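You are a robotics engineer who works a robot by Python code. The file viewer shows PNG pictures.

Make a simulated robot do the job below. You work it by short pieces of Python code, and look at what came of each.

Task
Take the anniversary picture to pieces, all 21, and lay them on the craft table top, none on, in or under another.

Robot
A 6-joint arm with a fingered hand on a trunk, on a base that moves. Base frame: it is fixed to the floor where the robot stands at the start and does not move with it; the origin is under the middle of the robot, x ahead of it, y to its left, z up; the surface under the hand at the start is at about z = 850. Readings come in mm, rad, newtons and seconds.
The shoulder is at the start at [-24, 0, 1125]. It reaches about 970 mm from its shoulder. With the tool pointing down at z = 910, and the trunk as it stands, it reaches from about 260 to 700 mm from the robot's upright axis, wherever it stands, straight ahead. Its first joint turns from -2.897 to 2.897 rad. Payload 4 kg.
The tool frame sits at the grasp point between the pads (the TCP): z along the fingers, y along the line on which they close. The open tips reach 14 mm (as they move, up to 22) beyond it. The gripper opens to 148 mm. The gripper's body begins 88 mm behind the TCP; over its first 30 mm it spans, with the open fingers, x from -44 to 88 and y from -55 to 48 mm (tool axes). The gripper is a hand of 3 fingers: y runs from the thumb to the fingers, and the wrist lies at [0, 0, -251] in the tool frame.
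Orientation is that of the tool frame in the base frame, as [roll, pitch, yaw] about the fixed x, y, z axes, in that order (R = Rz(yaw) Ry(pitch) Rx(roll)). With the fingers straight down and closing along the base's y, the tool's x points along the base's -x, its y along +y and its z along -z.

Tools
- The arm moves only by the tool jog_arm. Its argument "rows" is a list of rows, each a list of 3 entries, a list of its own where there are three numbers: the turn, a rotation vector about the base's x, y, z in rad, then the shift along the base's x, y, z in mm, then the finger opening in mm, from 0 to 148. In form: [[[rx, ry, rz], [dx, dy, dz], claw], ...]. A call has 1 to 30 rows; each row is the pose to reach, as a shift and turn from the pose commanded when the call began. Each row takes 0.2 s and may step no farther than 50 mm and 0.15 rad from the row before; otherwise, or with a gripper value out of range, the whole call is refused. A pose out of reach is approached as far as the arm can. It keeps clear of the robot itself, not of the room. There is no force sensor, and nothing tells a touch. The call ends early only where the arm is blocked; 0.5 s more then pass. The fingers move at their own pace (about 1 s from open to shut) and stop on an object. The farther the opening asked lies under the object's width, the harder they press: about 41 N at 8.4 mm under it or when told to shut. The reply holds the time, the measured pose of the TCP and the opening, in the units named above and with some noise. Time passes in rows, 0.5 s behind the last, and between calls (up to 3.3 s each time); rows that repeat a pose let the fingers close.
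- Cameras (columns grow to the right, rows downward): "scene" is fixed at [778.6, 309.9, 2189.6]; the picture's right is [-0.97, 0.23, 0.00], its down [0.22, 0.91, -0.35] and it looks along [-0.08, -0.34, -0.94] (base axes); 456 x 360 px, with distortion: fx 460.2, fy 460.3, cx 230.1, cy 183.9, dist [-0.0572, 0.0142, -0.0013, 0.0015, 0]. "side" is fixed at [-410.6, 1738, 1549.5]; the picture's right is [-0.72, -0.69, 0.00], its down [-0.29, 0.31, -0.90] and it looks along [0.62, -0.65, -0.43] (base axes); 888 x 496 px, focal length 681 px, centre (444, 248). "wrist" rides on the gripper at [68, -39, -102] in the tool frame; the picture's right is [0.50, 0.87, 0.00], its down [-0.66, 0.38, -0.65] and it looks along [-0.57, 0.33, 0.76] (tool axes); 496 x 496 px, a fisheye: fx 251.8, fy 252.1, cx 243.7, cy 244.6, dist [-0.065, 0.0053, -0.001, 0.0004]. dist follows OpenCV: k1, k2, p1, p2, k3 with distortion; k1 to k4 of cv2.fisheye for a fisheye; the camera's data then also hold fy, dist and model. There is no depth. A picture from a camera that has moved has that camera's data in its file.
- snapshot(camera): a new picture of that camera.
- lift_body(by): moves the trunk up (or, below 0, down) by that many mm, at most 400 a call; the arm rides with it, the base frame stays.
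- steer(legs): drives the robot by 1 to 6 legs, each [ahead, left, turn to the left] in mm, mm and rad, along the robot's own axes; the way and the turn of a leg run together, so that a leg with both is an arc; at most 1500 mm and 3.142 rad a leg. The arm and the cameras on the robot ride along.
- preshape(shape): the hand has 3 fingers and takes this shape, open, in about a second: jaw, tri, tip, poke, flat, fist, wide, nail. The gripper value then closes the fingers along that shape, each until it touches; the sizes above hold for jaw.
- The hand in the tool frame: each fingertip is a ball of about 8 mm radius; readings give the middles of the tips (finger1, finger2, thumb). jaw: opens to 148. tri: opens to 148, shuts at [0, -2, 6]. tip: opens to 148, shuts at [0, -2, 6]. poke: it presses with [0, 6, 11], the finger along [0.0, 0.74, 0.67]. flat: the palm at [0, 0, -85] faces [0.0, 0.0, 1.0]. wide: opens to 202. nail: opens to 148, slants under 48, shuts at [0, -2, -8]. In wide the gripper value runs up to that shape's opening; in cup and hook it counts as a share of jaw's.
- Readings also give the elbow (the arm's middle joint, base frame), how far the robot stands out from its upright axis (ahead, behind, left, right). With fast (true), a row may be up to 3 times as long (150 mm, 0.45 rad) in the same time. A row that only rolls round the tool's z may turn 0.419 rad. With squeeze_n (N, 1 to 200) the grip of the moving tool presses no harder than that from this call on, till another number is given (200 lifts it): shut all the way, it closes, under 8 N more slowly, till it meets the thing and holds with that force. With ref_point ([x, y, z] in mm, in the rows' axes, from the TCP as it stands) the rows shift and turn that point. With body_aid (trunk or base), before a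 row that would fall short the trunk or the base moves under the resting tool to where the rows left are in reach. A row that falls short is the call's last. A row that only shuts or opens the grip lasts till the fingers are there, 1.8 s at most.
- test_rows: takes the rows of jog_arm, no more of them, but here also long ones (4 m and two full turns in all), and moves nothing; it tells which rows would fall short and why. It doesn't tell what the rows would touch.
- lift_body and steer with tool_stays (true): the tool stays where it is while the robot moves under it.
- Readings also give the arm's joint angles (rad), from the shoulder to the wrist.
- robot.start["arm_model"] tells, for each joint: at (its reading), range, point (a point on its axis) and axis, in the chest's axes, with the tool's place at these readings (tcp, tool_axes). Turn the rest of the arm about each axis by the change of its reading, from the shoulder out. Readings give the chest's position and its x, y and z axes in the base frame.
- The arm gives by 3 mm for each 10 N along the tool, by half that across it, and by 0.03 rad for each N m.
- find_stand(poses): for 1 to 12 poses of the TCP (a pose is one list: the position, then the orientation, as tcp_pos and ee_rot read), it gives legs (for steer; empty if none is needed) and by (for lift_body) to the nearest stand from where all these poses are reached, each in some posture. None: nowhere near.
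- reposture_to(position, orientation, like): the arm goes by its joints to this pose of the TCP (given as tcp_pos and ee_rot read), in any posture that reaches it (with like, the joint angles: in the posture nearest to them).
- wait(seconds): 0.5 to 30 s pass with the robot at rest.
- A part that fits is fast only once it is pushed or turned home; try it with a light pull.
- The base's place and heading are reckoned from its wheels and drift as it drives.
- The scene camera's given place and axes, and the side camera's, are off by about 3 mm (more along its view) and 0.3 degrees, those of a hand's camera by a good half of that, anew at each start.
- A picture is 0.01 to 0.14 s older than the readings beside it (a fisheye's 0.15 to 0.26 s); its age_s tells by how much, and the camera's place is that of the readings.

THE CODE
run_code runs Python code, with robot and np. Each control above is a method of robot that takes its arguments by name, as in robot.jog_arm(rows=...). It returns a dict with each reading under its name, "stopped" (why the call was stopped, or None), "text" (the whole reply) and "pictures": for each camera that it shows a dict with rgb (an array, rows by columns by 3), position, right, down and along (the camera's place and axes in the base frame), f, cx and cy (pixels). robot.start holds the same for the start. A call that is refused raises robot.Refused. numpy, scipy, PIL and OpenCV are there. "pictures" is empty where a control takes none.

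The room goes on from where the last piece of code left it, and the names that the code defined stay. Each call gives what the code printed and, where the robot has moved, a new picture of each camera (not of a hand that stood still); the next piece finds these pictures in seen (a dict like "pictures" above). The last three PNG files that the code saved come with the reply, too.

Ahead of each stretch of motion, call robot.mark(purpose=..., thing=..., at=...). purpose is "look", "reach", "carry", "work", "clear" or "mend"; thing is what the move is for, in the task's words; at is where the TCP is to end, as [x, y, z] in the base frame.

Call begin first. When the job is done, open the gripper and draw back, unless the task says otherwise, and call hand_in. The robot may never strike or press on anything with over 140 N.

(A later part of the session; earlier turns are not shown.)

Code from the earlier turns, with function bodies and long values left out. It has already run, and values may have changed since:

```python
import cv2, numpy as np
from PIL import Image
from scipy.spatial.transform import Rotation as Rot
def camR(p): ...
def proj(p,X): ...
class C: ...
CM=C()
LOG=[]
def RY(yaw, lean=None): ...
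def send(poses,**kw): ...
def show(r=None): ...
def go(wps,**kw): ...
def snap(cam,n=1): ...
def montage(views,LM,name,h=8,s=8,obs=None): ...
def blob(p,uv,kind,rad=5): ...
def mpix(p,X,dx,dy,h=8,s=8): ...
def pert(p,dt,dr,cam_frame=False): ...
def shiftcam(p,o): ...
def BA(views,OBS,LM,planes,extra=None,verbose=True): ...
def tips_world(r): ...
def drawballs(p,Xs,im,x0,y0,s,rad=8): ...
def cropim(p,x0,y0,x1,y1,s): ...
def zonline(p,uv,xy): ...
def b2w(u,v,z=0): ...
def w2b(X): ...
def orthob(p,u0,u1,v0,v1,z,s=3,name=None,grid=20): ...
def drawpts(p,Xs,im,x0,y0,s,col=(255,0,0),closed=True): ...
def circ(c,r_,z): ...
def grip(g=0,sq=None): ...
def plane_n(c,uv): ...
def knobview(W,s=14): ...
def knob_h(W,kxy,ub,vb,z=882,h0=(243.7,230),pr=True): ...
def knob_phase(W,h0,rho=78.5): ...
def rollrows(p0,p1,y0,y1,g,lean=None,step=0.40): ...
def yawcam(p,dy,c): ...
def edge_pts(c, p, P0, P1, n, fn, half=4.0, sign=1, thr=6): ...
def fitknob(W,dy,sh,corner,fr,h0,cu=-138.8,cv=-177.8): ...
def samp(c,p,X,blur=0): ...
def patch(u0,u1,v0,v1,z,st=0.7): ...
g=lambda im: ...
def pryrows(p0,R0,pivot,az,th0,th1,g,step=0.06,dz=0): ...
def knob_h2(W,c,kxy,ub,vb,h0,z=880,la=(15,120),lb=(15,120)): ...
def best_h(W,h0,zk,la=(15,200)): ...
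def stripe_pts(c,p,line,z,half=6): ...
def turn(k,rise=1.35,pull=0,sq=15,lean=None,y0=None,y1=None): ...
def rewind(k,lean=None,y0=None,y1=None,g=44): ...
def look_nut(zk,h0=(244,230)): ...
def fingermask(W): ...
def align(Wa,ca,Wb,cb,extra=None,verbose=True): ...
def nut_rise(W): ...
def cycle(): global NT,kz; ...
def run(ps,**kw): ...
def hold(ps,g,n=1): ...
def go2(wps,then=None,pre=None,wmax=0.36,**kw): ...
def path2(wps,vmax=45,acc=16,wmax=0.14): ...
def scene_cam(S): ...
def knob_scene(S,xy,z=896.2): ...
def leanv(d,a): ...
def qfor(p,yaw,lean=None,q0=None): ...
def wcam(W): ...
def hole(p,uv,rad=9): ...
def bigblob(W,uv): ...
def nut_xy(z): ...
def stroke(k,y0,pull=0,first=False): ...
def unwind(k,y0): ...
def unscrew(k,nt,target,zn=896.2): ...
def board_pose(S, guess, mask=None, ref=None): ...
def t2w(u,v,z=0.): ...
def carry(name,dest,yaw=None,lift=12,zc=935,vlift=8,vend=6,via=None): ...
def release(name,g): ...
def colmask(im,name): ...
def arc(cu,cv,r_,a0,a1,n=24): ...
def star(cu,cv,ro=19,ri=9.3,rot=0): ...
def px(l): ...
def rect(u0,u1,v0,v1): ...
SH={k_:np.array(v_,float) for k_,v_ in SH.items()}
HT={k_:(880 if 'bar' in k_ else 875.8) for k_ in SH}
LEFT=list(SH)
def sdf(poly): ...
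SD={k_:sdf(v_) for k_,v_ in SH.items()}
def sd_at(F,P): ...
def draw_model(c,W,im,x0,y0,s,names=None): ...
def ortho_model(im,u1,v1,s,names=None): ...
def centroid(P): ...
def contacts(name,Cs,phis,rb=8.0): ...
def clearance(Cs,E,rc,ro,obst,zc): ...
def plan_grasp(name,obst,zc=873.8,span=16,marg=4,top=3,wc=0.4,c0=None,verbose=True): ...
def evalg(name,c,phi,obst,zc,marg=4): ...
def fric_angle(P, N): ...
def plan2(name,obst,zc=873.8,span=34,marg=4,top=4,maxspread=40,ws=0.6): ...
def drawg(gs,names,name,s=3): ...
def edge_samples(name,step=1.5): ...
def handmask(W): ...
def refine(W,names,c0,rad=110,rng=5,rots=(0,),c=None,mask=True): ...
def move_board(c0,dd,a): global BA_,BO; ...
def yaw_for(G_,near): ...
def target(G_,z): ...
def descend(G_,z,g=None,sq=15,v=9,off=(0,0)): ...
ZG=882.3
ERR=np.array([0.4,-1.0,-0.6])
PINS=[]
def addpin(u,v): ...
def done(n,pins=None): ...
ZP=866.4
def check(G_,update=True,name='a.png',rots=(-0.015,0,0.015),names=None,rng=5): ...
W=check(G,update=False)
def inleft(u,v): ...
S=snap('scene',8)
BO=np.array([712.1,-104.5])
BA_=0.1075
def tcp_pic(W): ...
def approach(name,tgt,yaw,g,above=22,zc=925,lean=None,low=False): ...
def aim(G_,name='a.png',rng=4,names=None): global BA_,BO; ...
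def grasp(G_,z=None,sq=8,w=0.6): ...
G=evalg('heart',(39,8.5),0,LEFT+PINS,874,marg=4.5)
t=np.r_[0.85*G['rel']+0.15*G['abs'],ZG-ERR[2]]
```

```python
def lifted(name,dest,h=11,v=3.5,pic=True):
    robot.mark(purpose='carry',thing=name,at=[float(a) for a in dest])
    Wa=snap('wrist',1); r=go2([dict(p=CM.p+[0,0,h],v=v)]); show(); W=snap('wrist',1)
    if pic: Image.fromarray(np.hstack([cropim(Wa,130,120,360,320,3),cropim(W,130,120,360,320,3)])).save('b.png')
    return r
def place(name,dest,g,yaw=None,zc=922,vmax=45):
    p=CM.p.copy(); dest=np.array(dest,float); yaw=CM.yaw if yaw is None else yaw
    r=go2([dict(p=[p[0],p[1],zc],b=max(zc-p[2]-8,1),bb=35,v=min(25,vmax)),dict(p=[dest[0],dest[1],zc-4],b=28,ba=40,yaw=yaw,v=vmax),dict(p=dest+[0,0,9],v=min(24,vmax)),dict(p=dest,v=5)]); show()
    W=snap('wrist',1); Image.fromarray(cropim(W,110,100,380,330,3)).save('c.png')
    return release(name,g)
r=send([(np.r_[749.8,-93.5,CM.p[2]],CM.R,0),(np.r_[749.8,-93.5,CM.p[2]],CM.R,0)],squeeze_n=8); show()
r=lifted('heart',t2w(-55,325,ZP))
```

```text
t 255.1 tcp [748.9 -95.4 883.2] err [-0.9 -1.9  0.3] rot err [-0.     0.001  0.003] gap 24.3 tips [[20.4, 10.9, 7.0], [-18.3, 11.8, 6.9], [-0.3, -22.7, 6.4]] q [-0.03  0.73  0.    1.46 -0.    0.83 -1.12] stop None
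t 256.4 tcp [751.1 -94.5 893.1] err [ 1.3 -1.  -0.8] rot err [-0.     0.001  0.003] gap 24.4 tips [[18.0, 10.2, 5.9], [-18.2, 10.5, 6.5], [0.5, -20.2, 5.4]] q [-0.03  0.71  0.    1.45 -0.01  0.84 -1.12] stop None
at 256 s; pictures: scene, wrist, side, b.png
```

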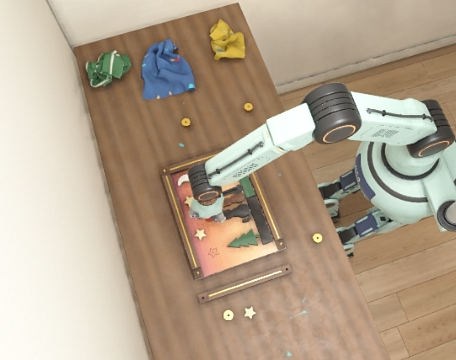

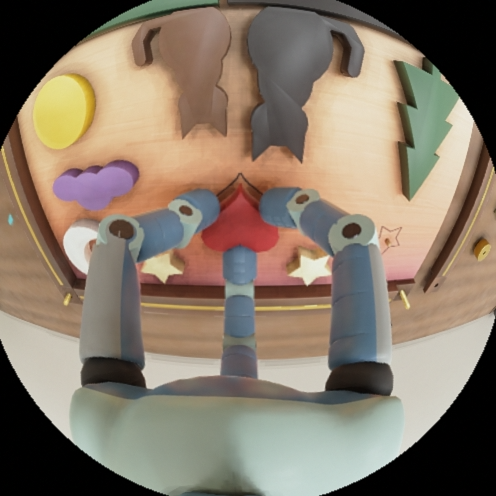

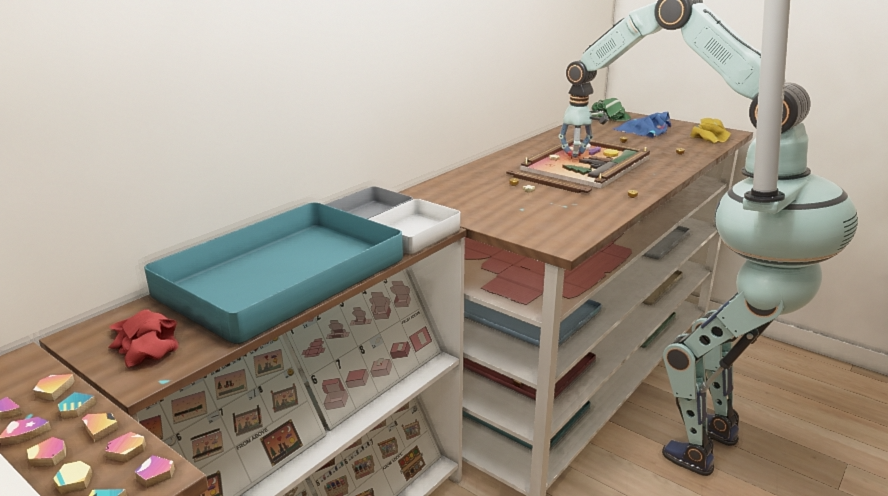

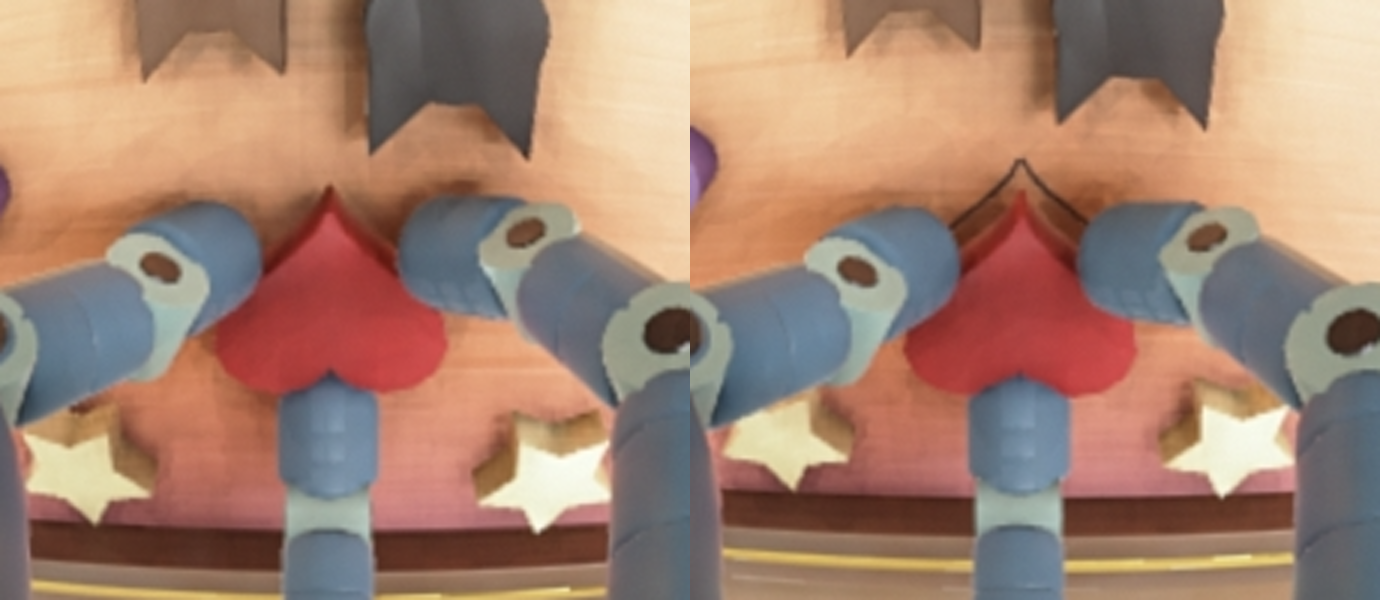

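```python
r=place('heart',t2w(-62,322,ZP),38); done('heart')
G=evalg('tree',(-5.5,118.7),0,LEFT+PINS,874,marg=4)
r=approach('tree',target(G,ZG),yaw_for(G,CM.yaw),2*G['ro']-16,above=22); show()
aim(G,rng=6)
```

```text
t 259.5 tcp [628.2 206.2 866.4] err [ 0.8 -2.4  0. ] rot err [-0.     0.001  0.003] gap 25.0 tips [[17.5, 9.9, 5.8], [-18.2, 10.5, 6.5], [-0.1, -21.3, 5.8]] q [-0.6   0.73  0.    1.56 -0.11  0.74 -0.47] stop None
tree (-5.5, 118.7) 0 rc [38.  25.5 25.5] ang [ 0. 57. 57.] clear [15.  41.6 10.2]
t 262.6 tcp [695.2  13.  904.1] err [ 1.7 -0.9 -0.8] rot err [0.    0.002 0.003] gap 65.4 tips [[36.0, 21.4, 6.1], [-35.7, 20.9, 6.5], [-0.2, -41.3, 6.6]] q [-0.23  0.61  0.    1.63 -0.04  0.77 -0.89] stop None
board shift [-1.75 -2.25] 0.007 score 1.47 520
cmd by hand camera [690.9  10.8] by scene camera [693.5  13.9] now [693.5  13.9 904.9] tcp in picture [695.   13.6 904.8]
at 263 s; pictures: scene, wrist, side, c.png, a.png
```

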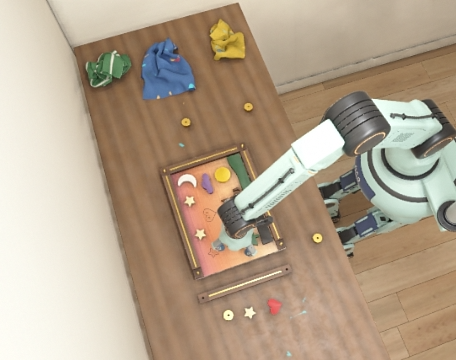

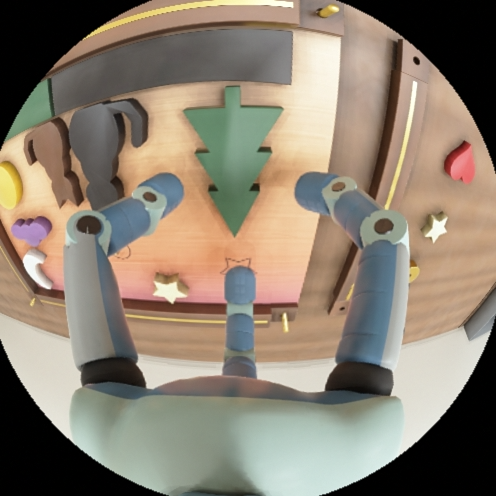

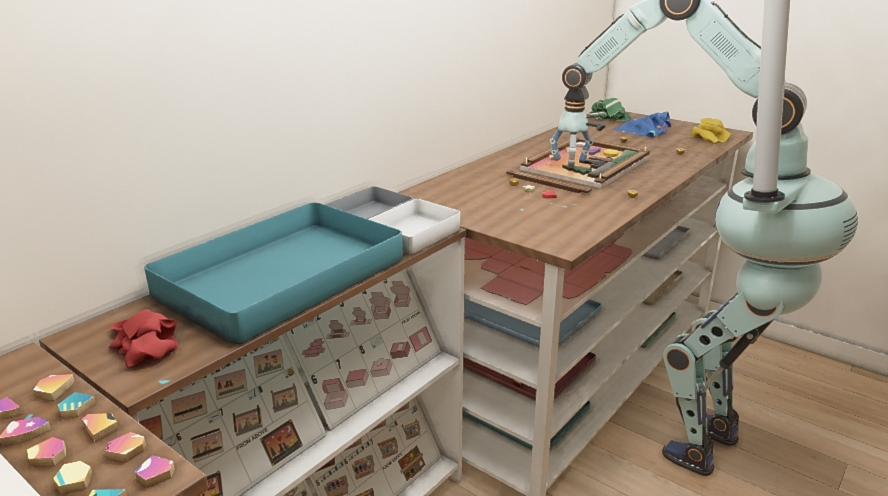

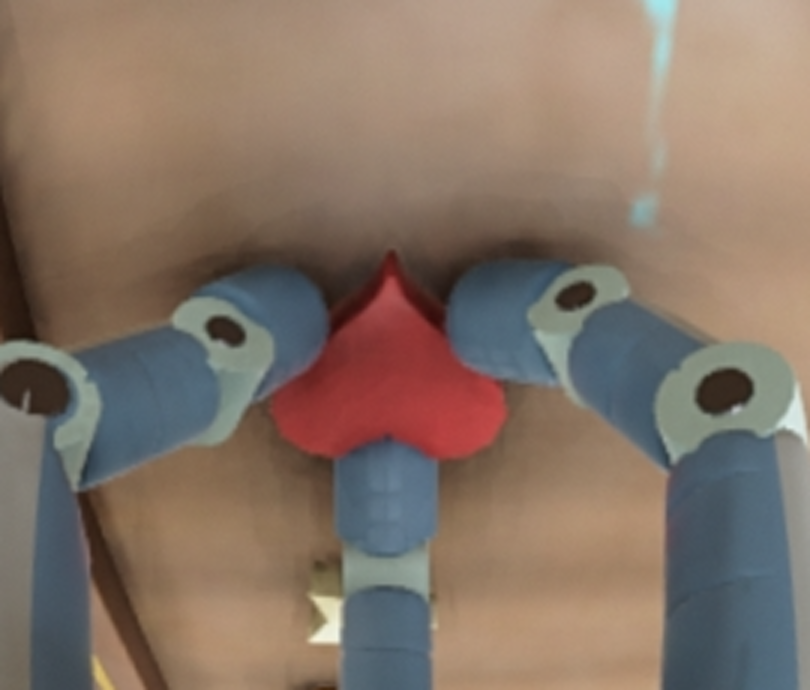

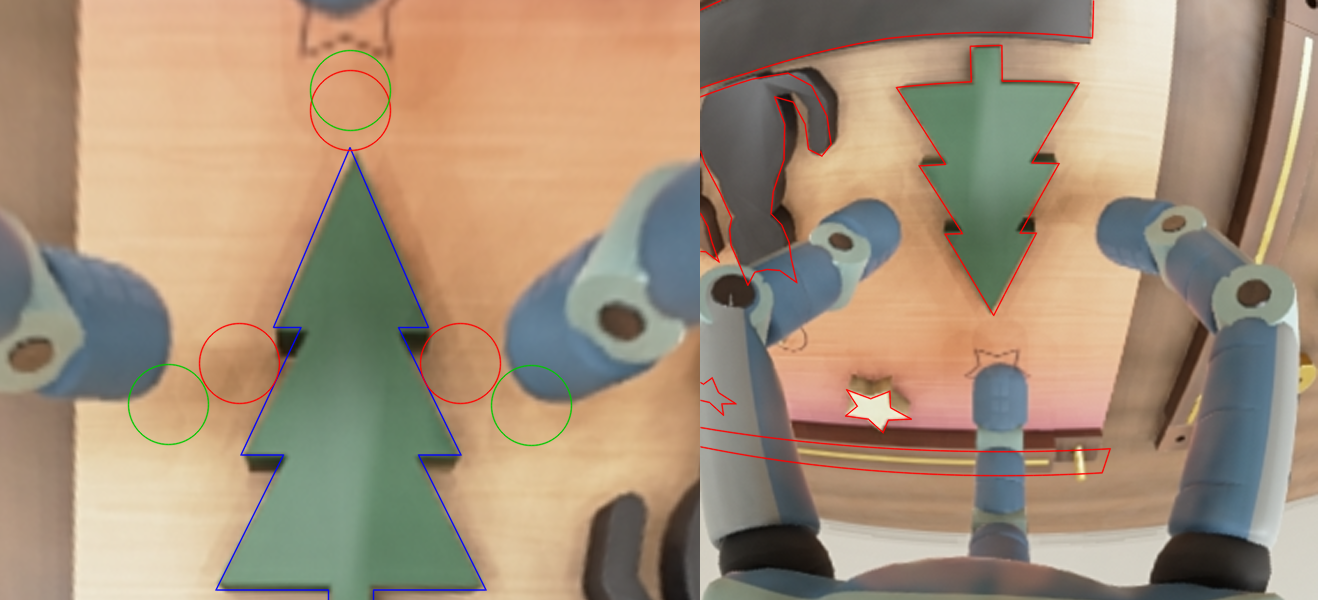

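```python
r=grasp(G,w=0.45); show()
r=lifted('tree',t2w(-10,400,ZP))
```

```text
t 265.2 tcp [692.6  11.3 881.9] err [ 0.3 -1.2 -1. ] rot err [0.    0.002 0.003] gap 37.6 tips [[19.7, 10.7, 6.2], [-33.1, 18.0, 6.0], [0.4, -24.4, 5.9]] q [-0.23  0.64  0.    1.64 -0.05  0.73 -0.89] stop None
t 266.3 tcp [693.   12.4 893.7] err [ 0.7 -0.1 -0.2] rot err [-0.001  0.002  0.002] gap 36.7 tips [[18.8, 10.5, 5.3], [-31.4, 18.4, 6.0], [0.2, -23.4, 6.1]] q [-0.23  0.62  0.    1.64 -0.04  0.74 -0.89] stop None
at 266 s; pictures: scene, wrist, side, b.png
```

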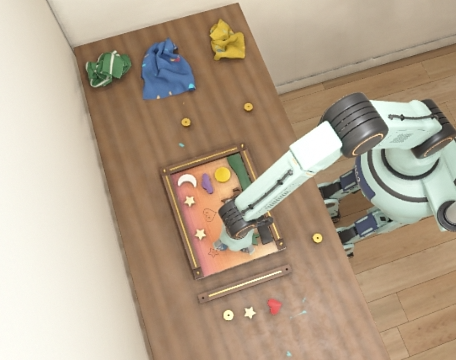

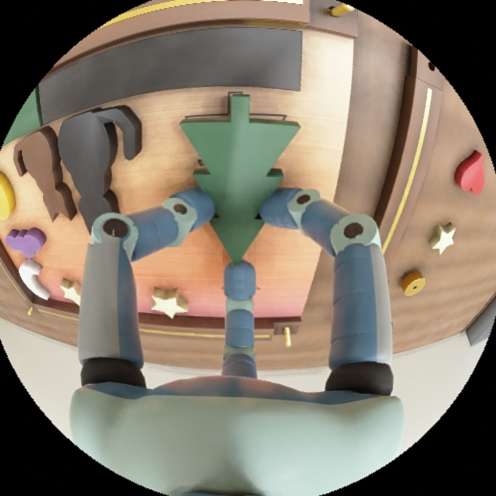

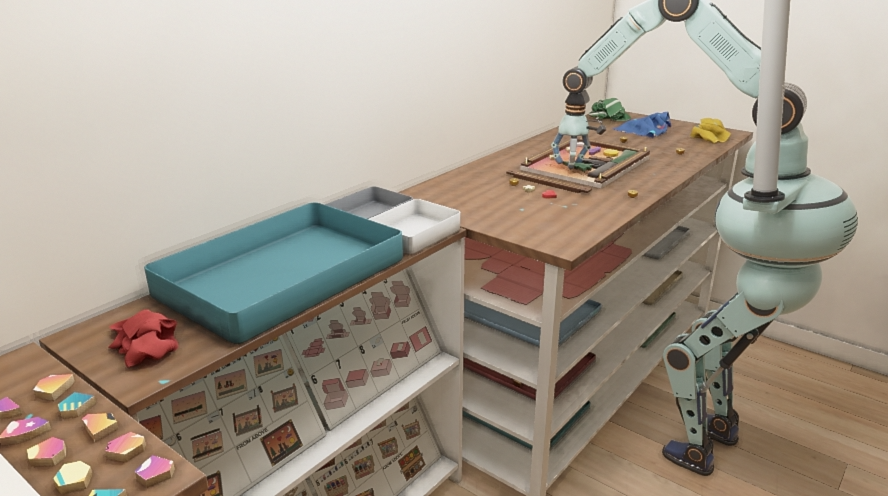

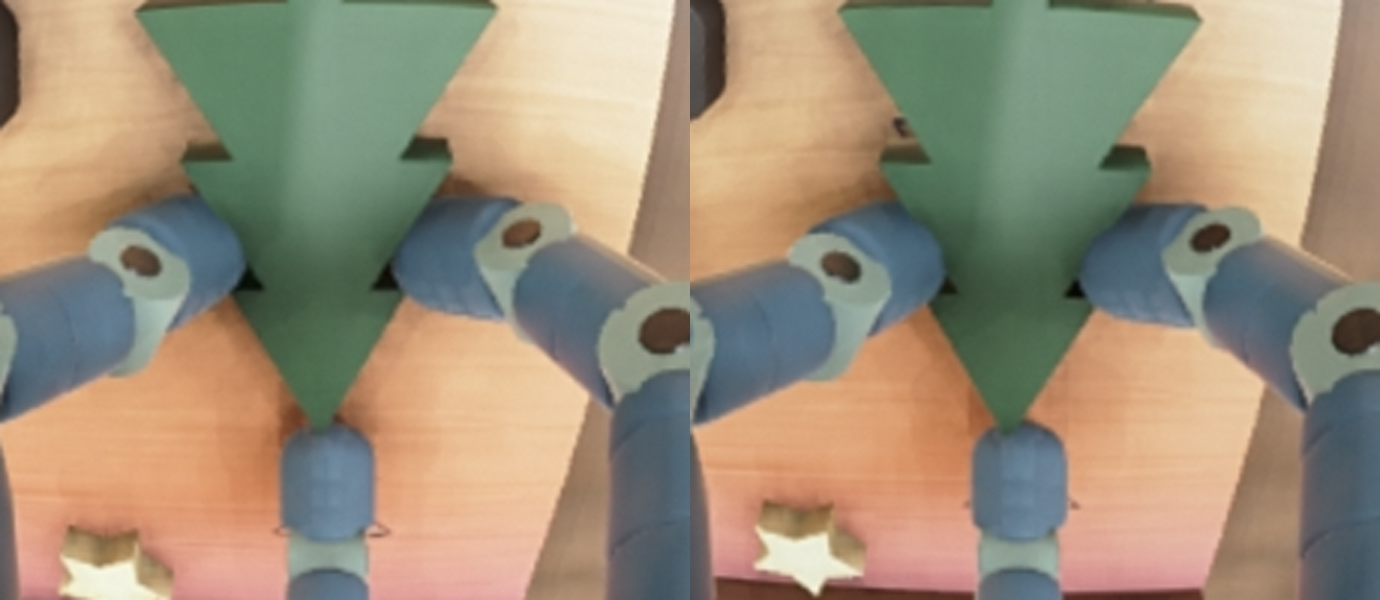

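```python
r=place('tree',t2w(-20,412,ZP),66,yaw=0.55); done('tree',[(-10,118.7),(-50,118.7)])
G=evalg('right bar',(0,-173.4),90,LEFT+PINS,874,marg=7)
r=approach('right short frame bar',target(G,ZG),yaw_for(G,-0.9),2*G['ro']-16,above=26,zc=930); show()
aim(G,rng=6)
```

```text
t 269.2 tcp [662.7 300.4 866.2] err [ 1.  -1.4 -0.2] rot err [ 0.004  0.002 -0.003] gap 36.0 tips [[18.1, 9.8, 6.1], [-31.2, 18.2, 6.1], [0.2, -23.4, 6.1]] q [-0.69  0.94  0.    1.13 -0.1   0.97 -1.38] stop None
right bar (0, -173.4) 90 rc [29.  25.5 25.5] ang [ 0. 60. 60.] clear [ 7.5 46.7 54.3]
t 274.7 tcp [ 731.3 -277.8  909. ] err [ 1.  -1.9  0.1] rot err [ 0.001 -0.001 -0.003] gap 56.2 tips [[32.0, 18.4, 6.0], [-31.3, 18.6, 5.5], [-0.7, -37.2, 6.8]] q [ 0.29  0.7   0.    1.43  0.05  0.88 -0.95] stop None
board shift [-0.25 -0.5 ] 0.007 score 1.33 559
cmd by hand camera [ 729.8 -276.6] by scene camera [ 730.3 -275.9] now [ 730.3 -275.9  908.9] tcp in picture [ 731.1 -276.7  908.8]
at 275 s; pictures: scene, wrist, side, c.png, a.png
```

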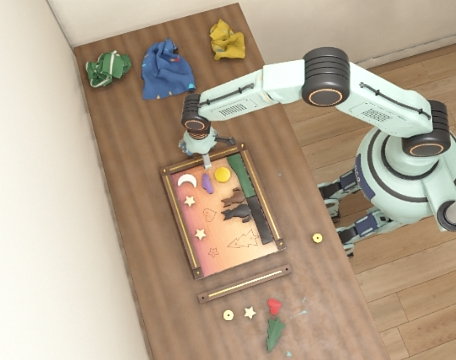

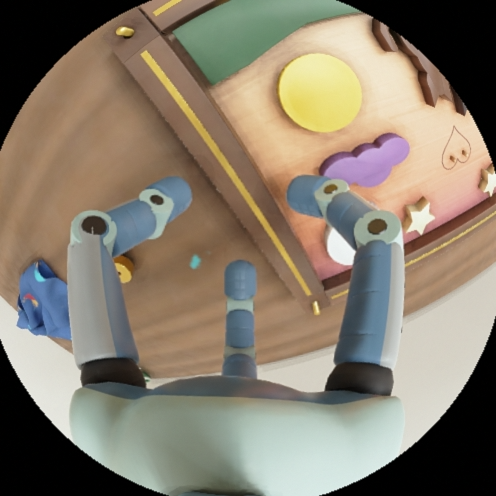

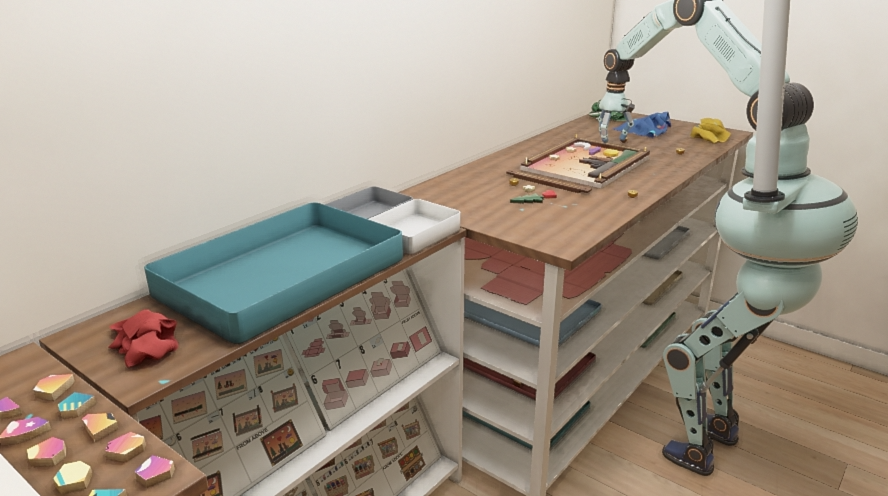

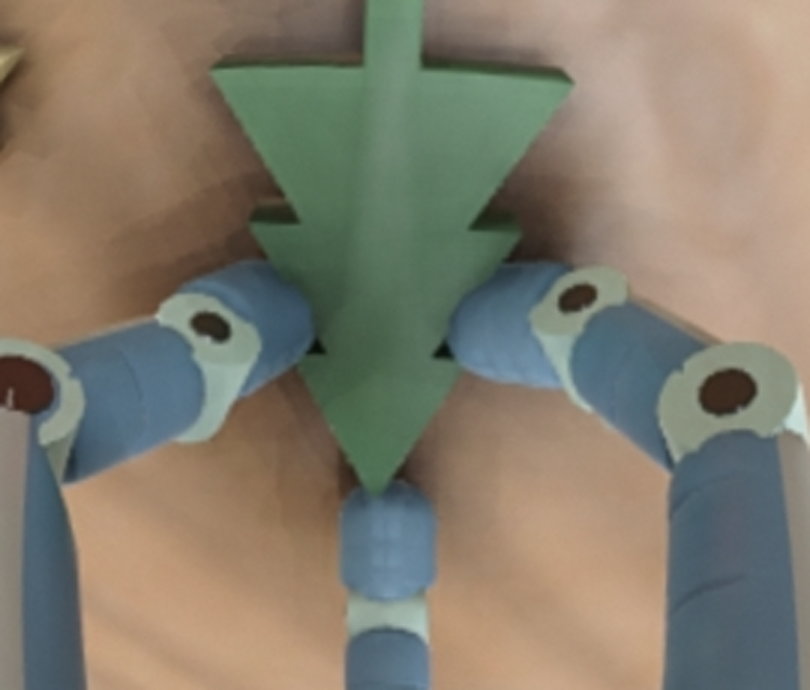

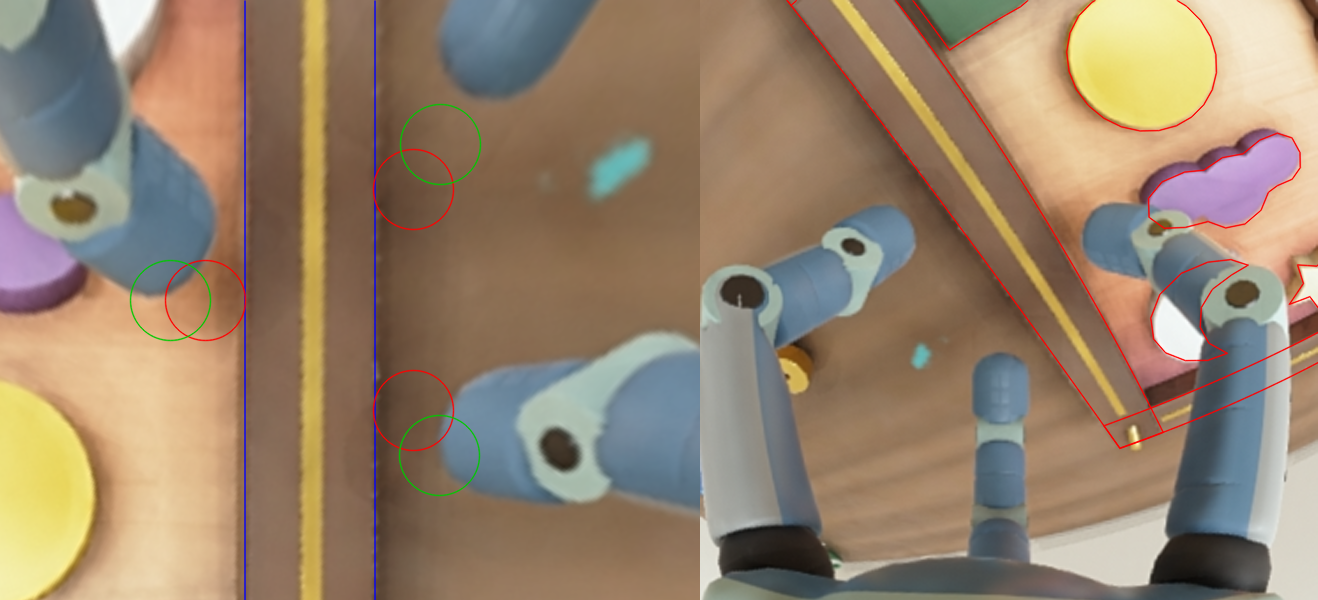

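```python
G['rel']+=[-0.15,1.4]; G['abs']+=[-0.15,1.4]
r=grasp(G,sq=6,w=0.5); show()
r=lifted('right short frame bar',t2w(0,-243,ZP),h=30,v=5.5)
D=snap('side',6); Image.fromarray(cropim(D,555,110,675,180,10)).save('c.png')
```

```text
t 277.0 tcp [ 729.8 -275.9  882.6] err [-0.1 -1.  -0.3] rot err [ 0.002 -0.002 -0.003] gap 36.0 tips [[22.9, 13.5, 5.4], [-21.5, 10.2, 6.8], [0.3, -29.5, 6.2]] q [ 0.29  0.74  0.    1.44  0.06  0.83 -0.95] stop None
t 279.8 tcp [ 731.  -275.5  911.1] err [ 1.1 -0.6 -1.8] rot err [ 0.001 -0.001 -0.003] gap 28.3 tips [[23.7, 14.7, 6.1], [-10.9, -0.6, 6.1], [-0.1, -21.8, 3.8]] q [ 0.29  0.7   0.    1.43  0.05  0.89 -0.95] stop None
at 280 s; pictures: scene, wrist, side, b.png, c.png
```

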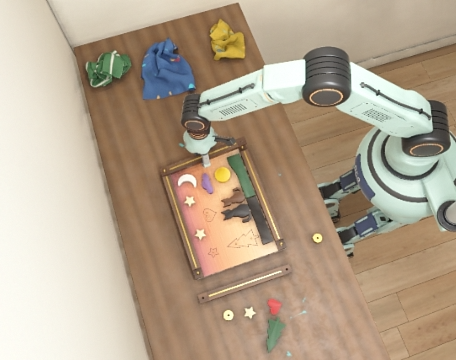

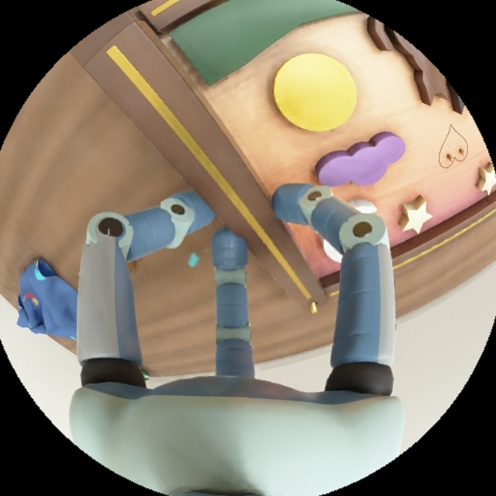

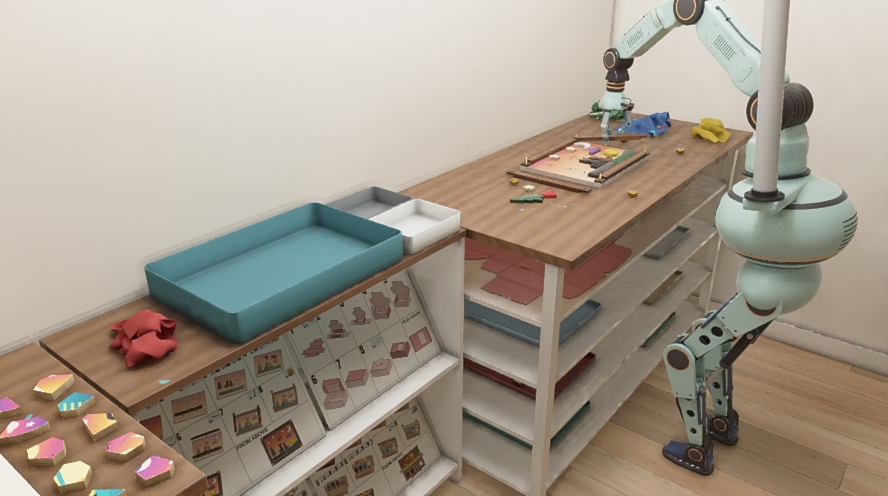

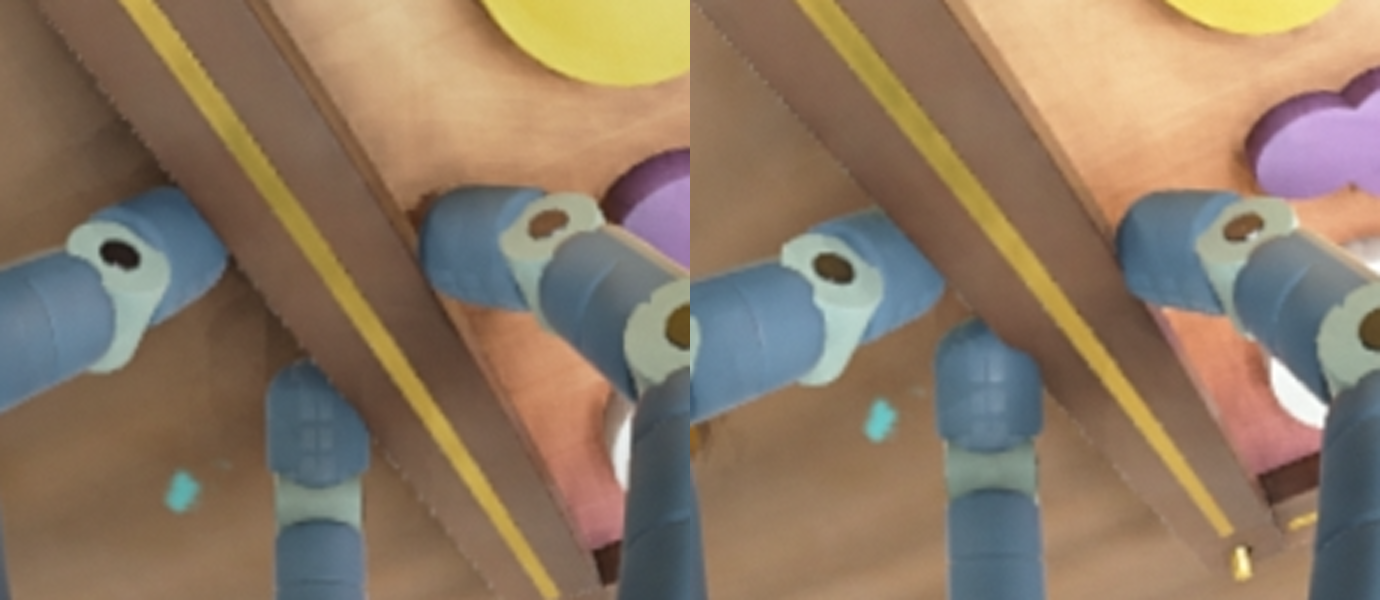

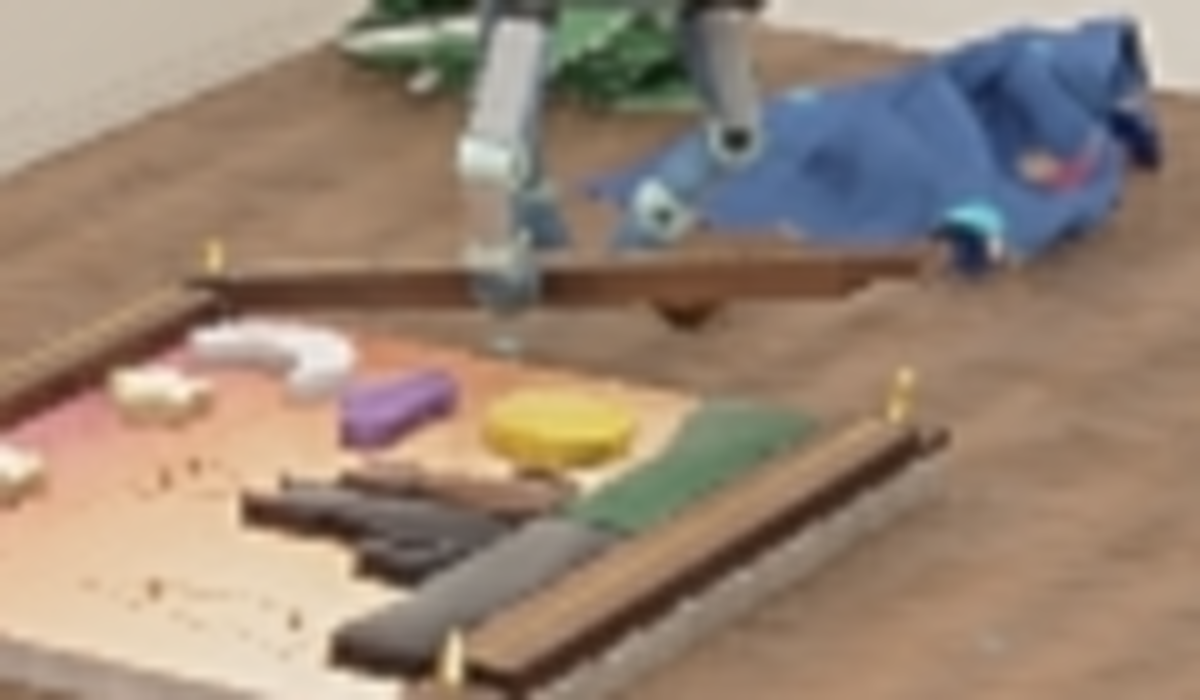

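```python
import inspect
W=snap('wrist',2); S=snap('scene',4); D=snap('side',4)
Image.fromarray(cropim(W,0,0,496,496,2)).save('a.png')
def bb(p,pts,m):
    uv=np.array([proj(p,np.array(q)) for q in pts]).reshape(-1,2); 
    return int(max(uv[:,0].min()-m,0)),int(max(uv[:,1].min()-m,0)),int(uv[:,0].max()+m),int(uv[:,1].max()+m)
x0,y0,x1,y1=bb(D,[b2w(150,-200,865),b2w(-150,-200,865),b2w(150,200,865),b2w(-150,200,865)],30)
Image.fromarray(cropim(D,x0,y0,x1,y1,6)).save('b.png')
Image.fromarray(cropim(S,0,0,456,360,3)).save('c.png')
print(vars(CM).keys(), CM.p, CM.yaw, CM.lean)
for k in ['right bar','far bar','near bar']: print(k,np.round(SH[k],1),HT[k])
```

```text
dict_keys(['p', 'R', 'g', 'last', 'yaw', 'lean']) [ 729.87943264 -274.86833449  912.9       ] -0.9396975511965975 [0. 0. 0.]
right bar [[-139.6 -178.4]
 [ 139.6 -178.4]
 [ 139.6 -152.4]
 [-139.6 -152.4]] 880
far bar [[ 113.6 -178.4]
 [ 139.6 -178.4]
 [ 139.6  178.4]
 [ 113.6  178.4]] 880
near bar [[-139.6 -178.4]
 [-113.6 -178.4]
 [-113.6  178.4]
 [-139.6  178.4]] 880
at 280 s; pictures: a.png, b.png, c.png
```

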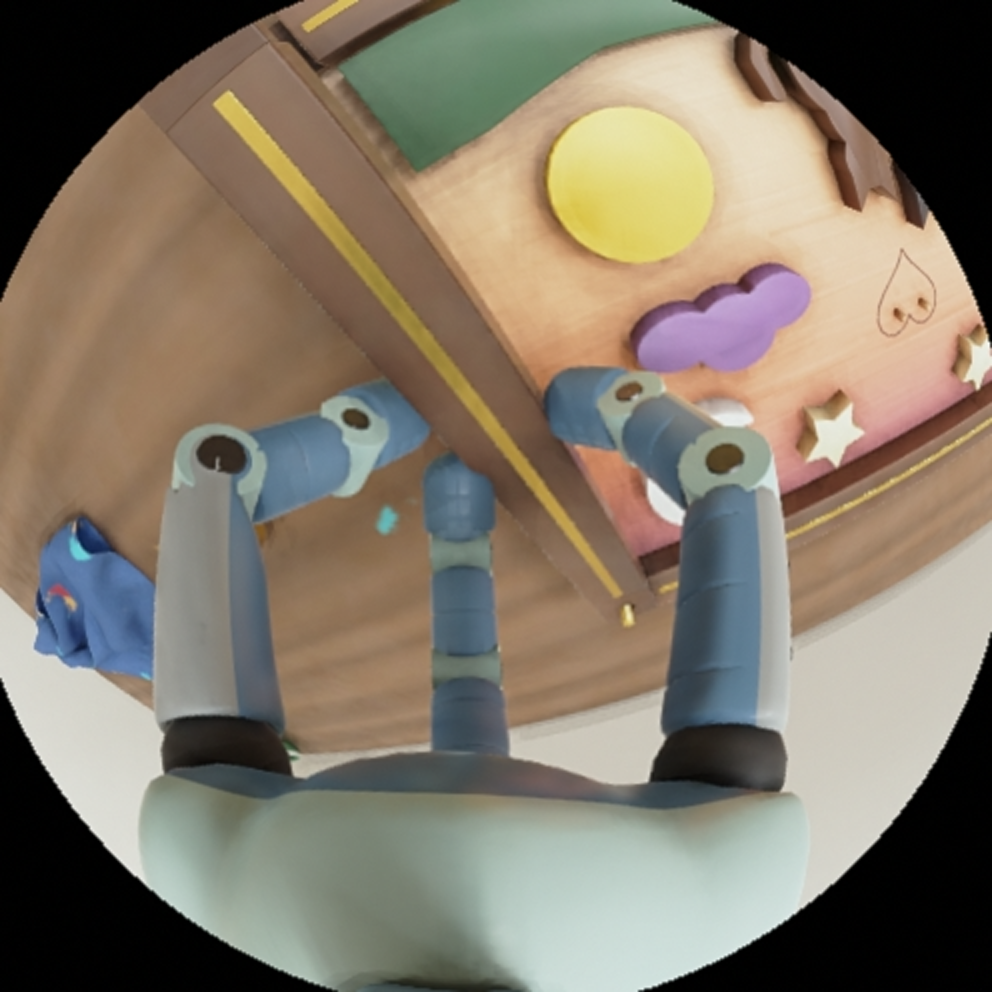

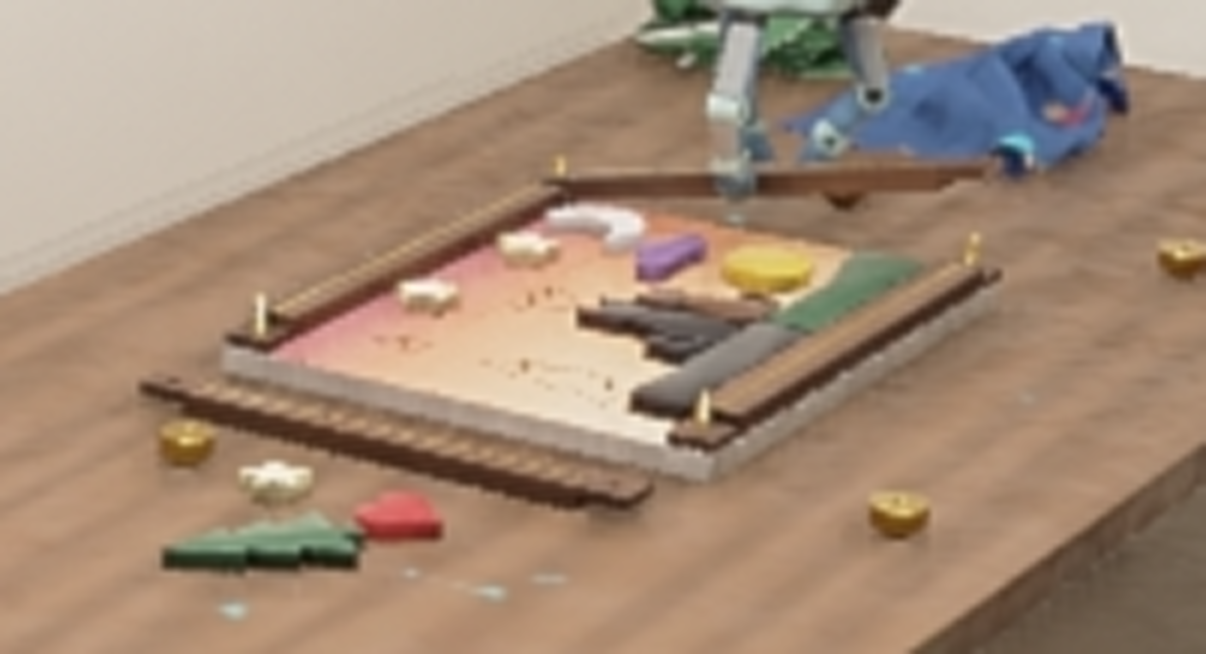

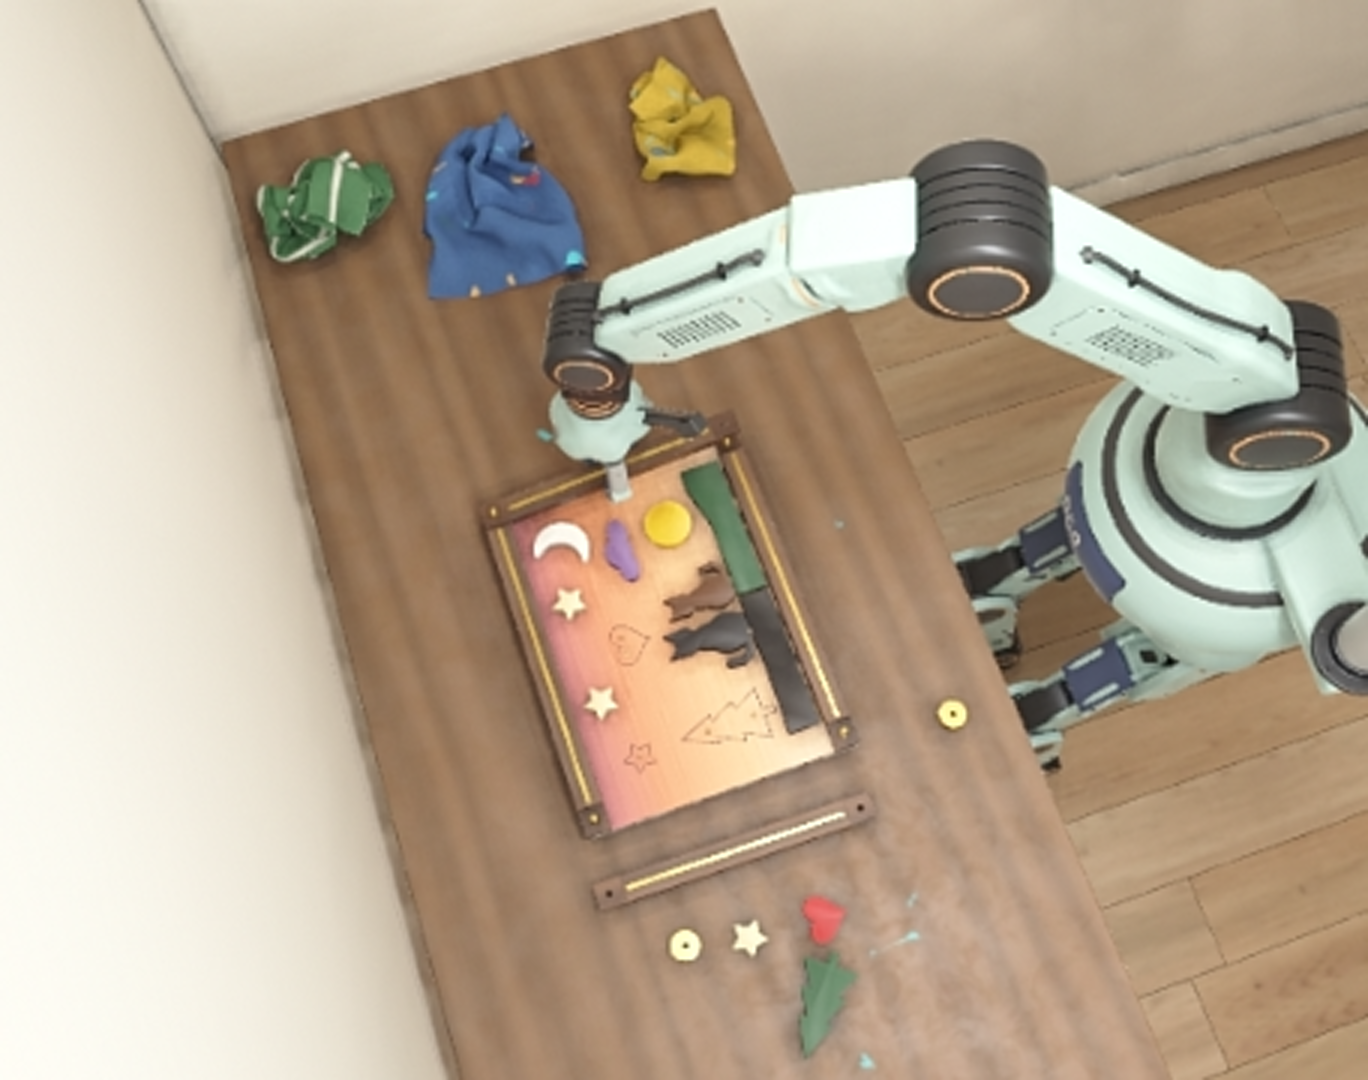

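```python
for L in LOG[-8:]:
    print(np.round(L[0],1), np.round(np.array(L[2])-L[0],2), np.round((Rot.from_euler('xyz',L[3])*L[1].inv()).as_rotvec(),4))
W=snap('wrist',6)
Image.fromarray(cropim(W,270,250,360,340,10)).save('a.png')
D=snap('side',10)
uv=proj(D,b2w(126.6,-165.4,880))[0].astype(int); print(uv)
Image.fromarray(cropim(D,uv[0]-20,uv[1]-25,uv[0]+95,uv[1]+30,10)).save('b.png')
S=snap('scene',10)
uv=proj(S,b2w(0,-165.4,880))[0].astype(int); print(uv)
Image.fromarray(cropim(S,uv[0]-55,uv[1]-35,uv[0]+55,uv[1]+35,10)).save('c.png')
```

```text
[693.5  13.9 904.9] [ 1.7  -0.92 -0.8 ] [0.0003 0.0021 0.0025]
[692.3  12.5 882.9] [ 0.29 -1.23 -1.  ] [0.0003 0.0021 0.0025]
[692.3  12.5 893.9] [ 0.69 -0.13 -0.2 ] [-0.0011  0.0016  0.0015]
[661.7 301.8 866.4] [ 0.96 -1.39 -0.2 ] [ 0.0039  0.0024 -0.0034]
[661.7 301.8 866.4] [ 0.86 -1.49  0.3 ] [ 0.0039  0.0024 -0.0034]
[ 730.3 -275.9  908.9] [ 1.  -1.9  0.1] [ 0.0009 -0.0013 -0.0029]
[ 729.9 -274.9  882.9] [-0.08 -1.03 -0.3 ] [ 0.0015 -0.0021 -0.0029]
[ 729.9 -274.9  912.9] [ 1.12 -0.63 -1.8 ] [ 0.0009 -0.0013 -0.0029]
[574 137]
[201 158]
at 280 s; pictures: a.png, b.png, c.png
```

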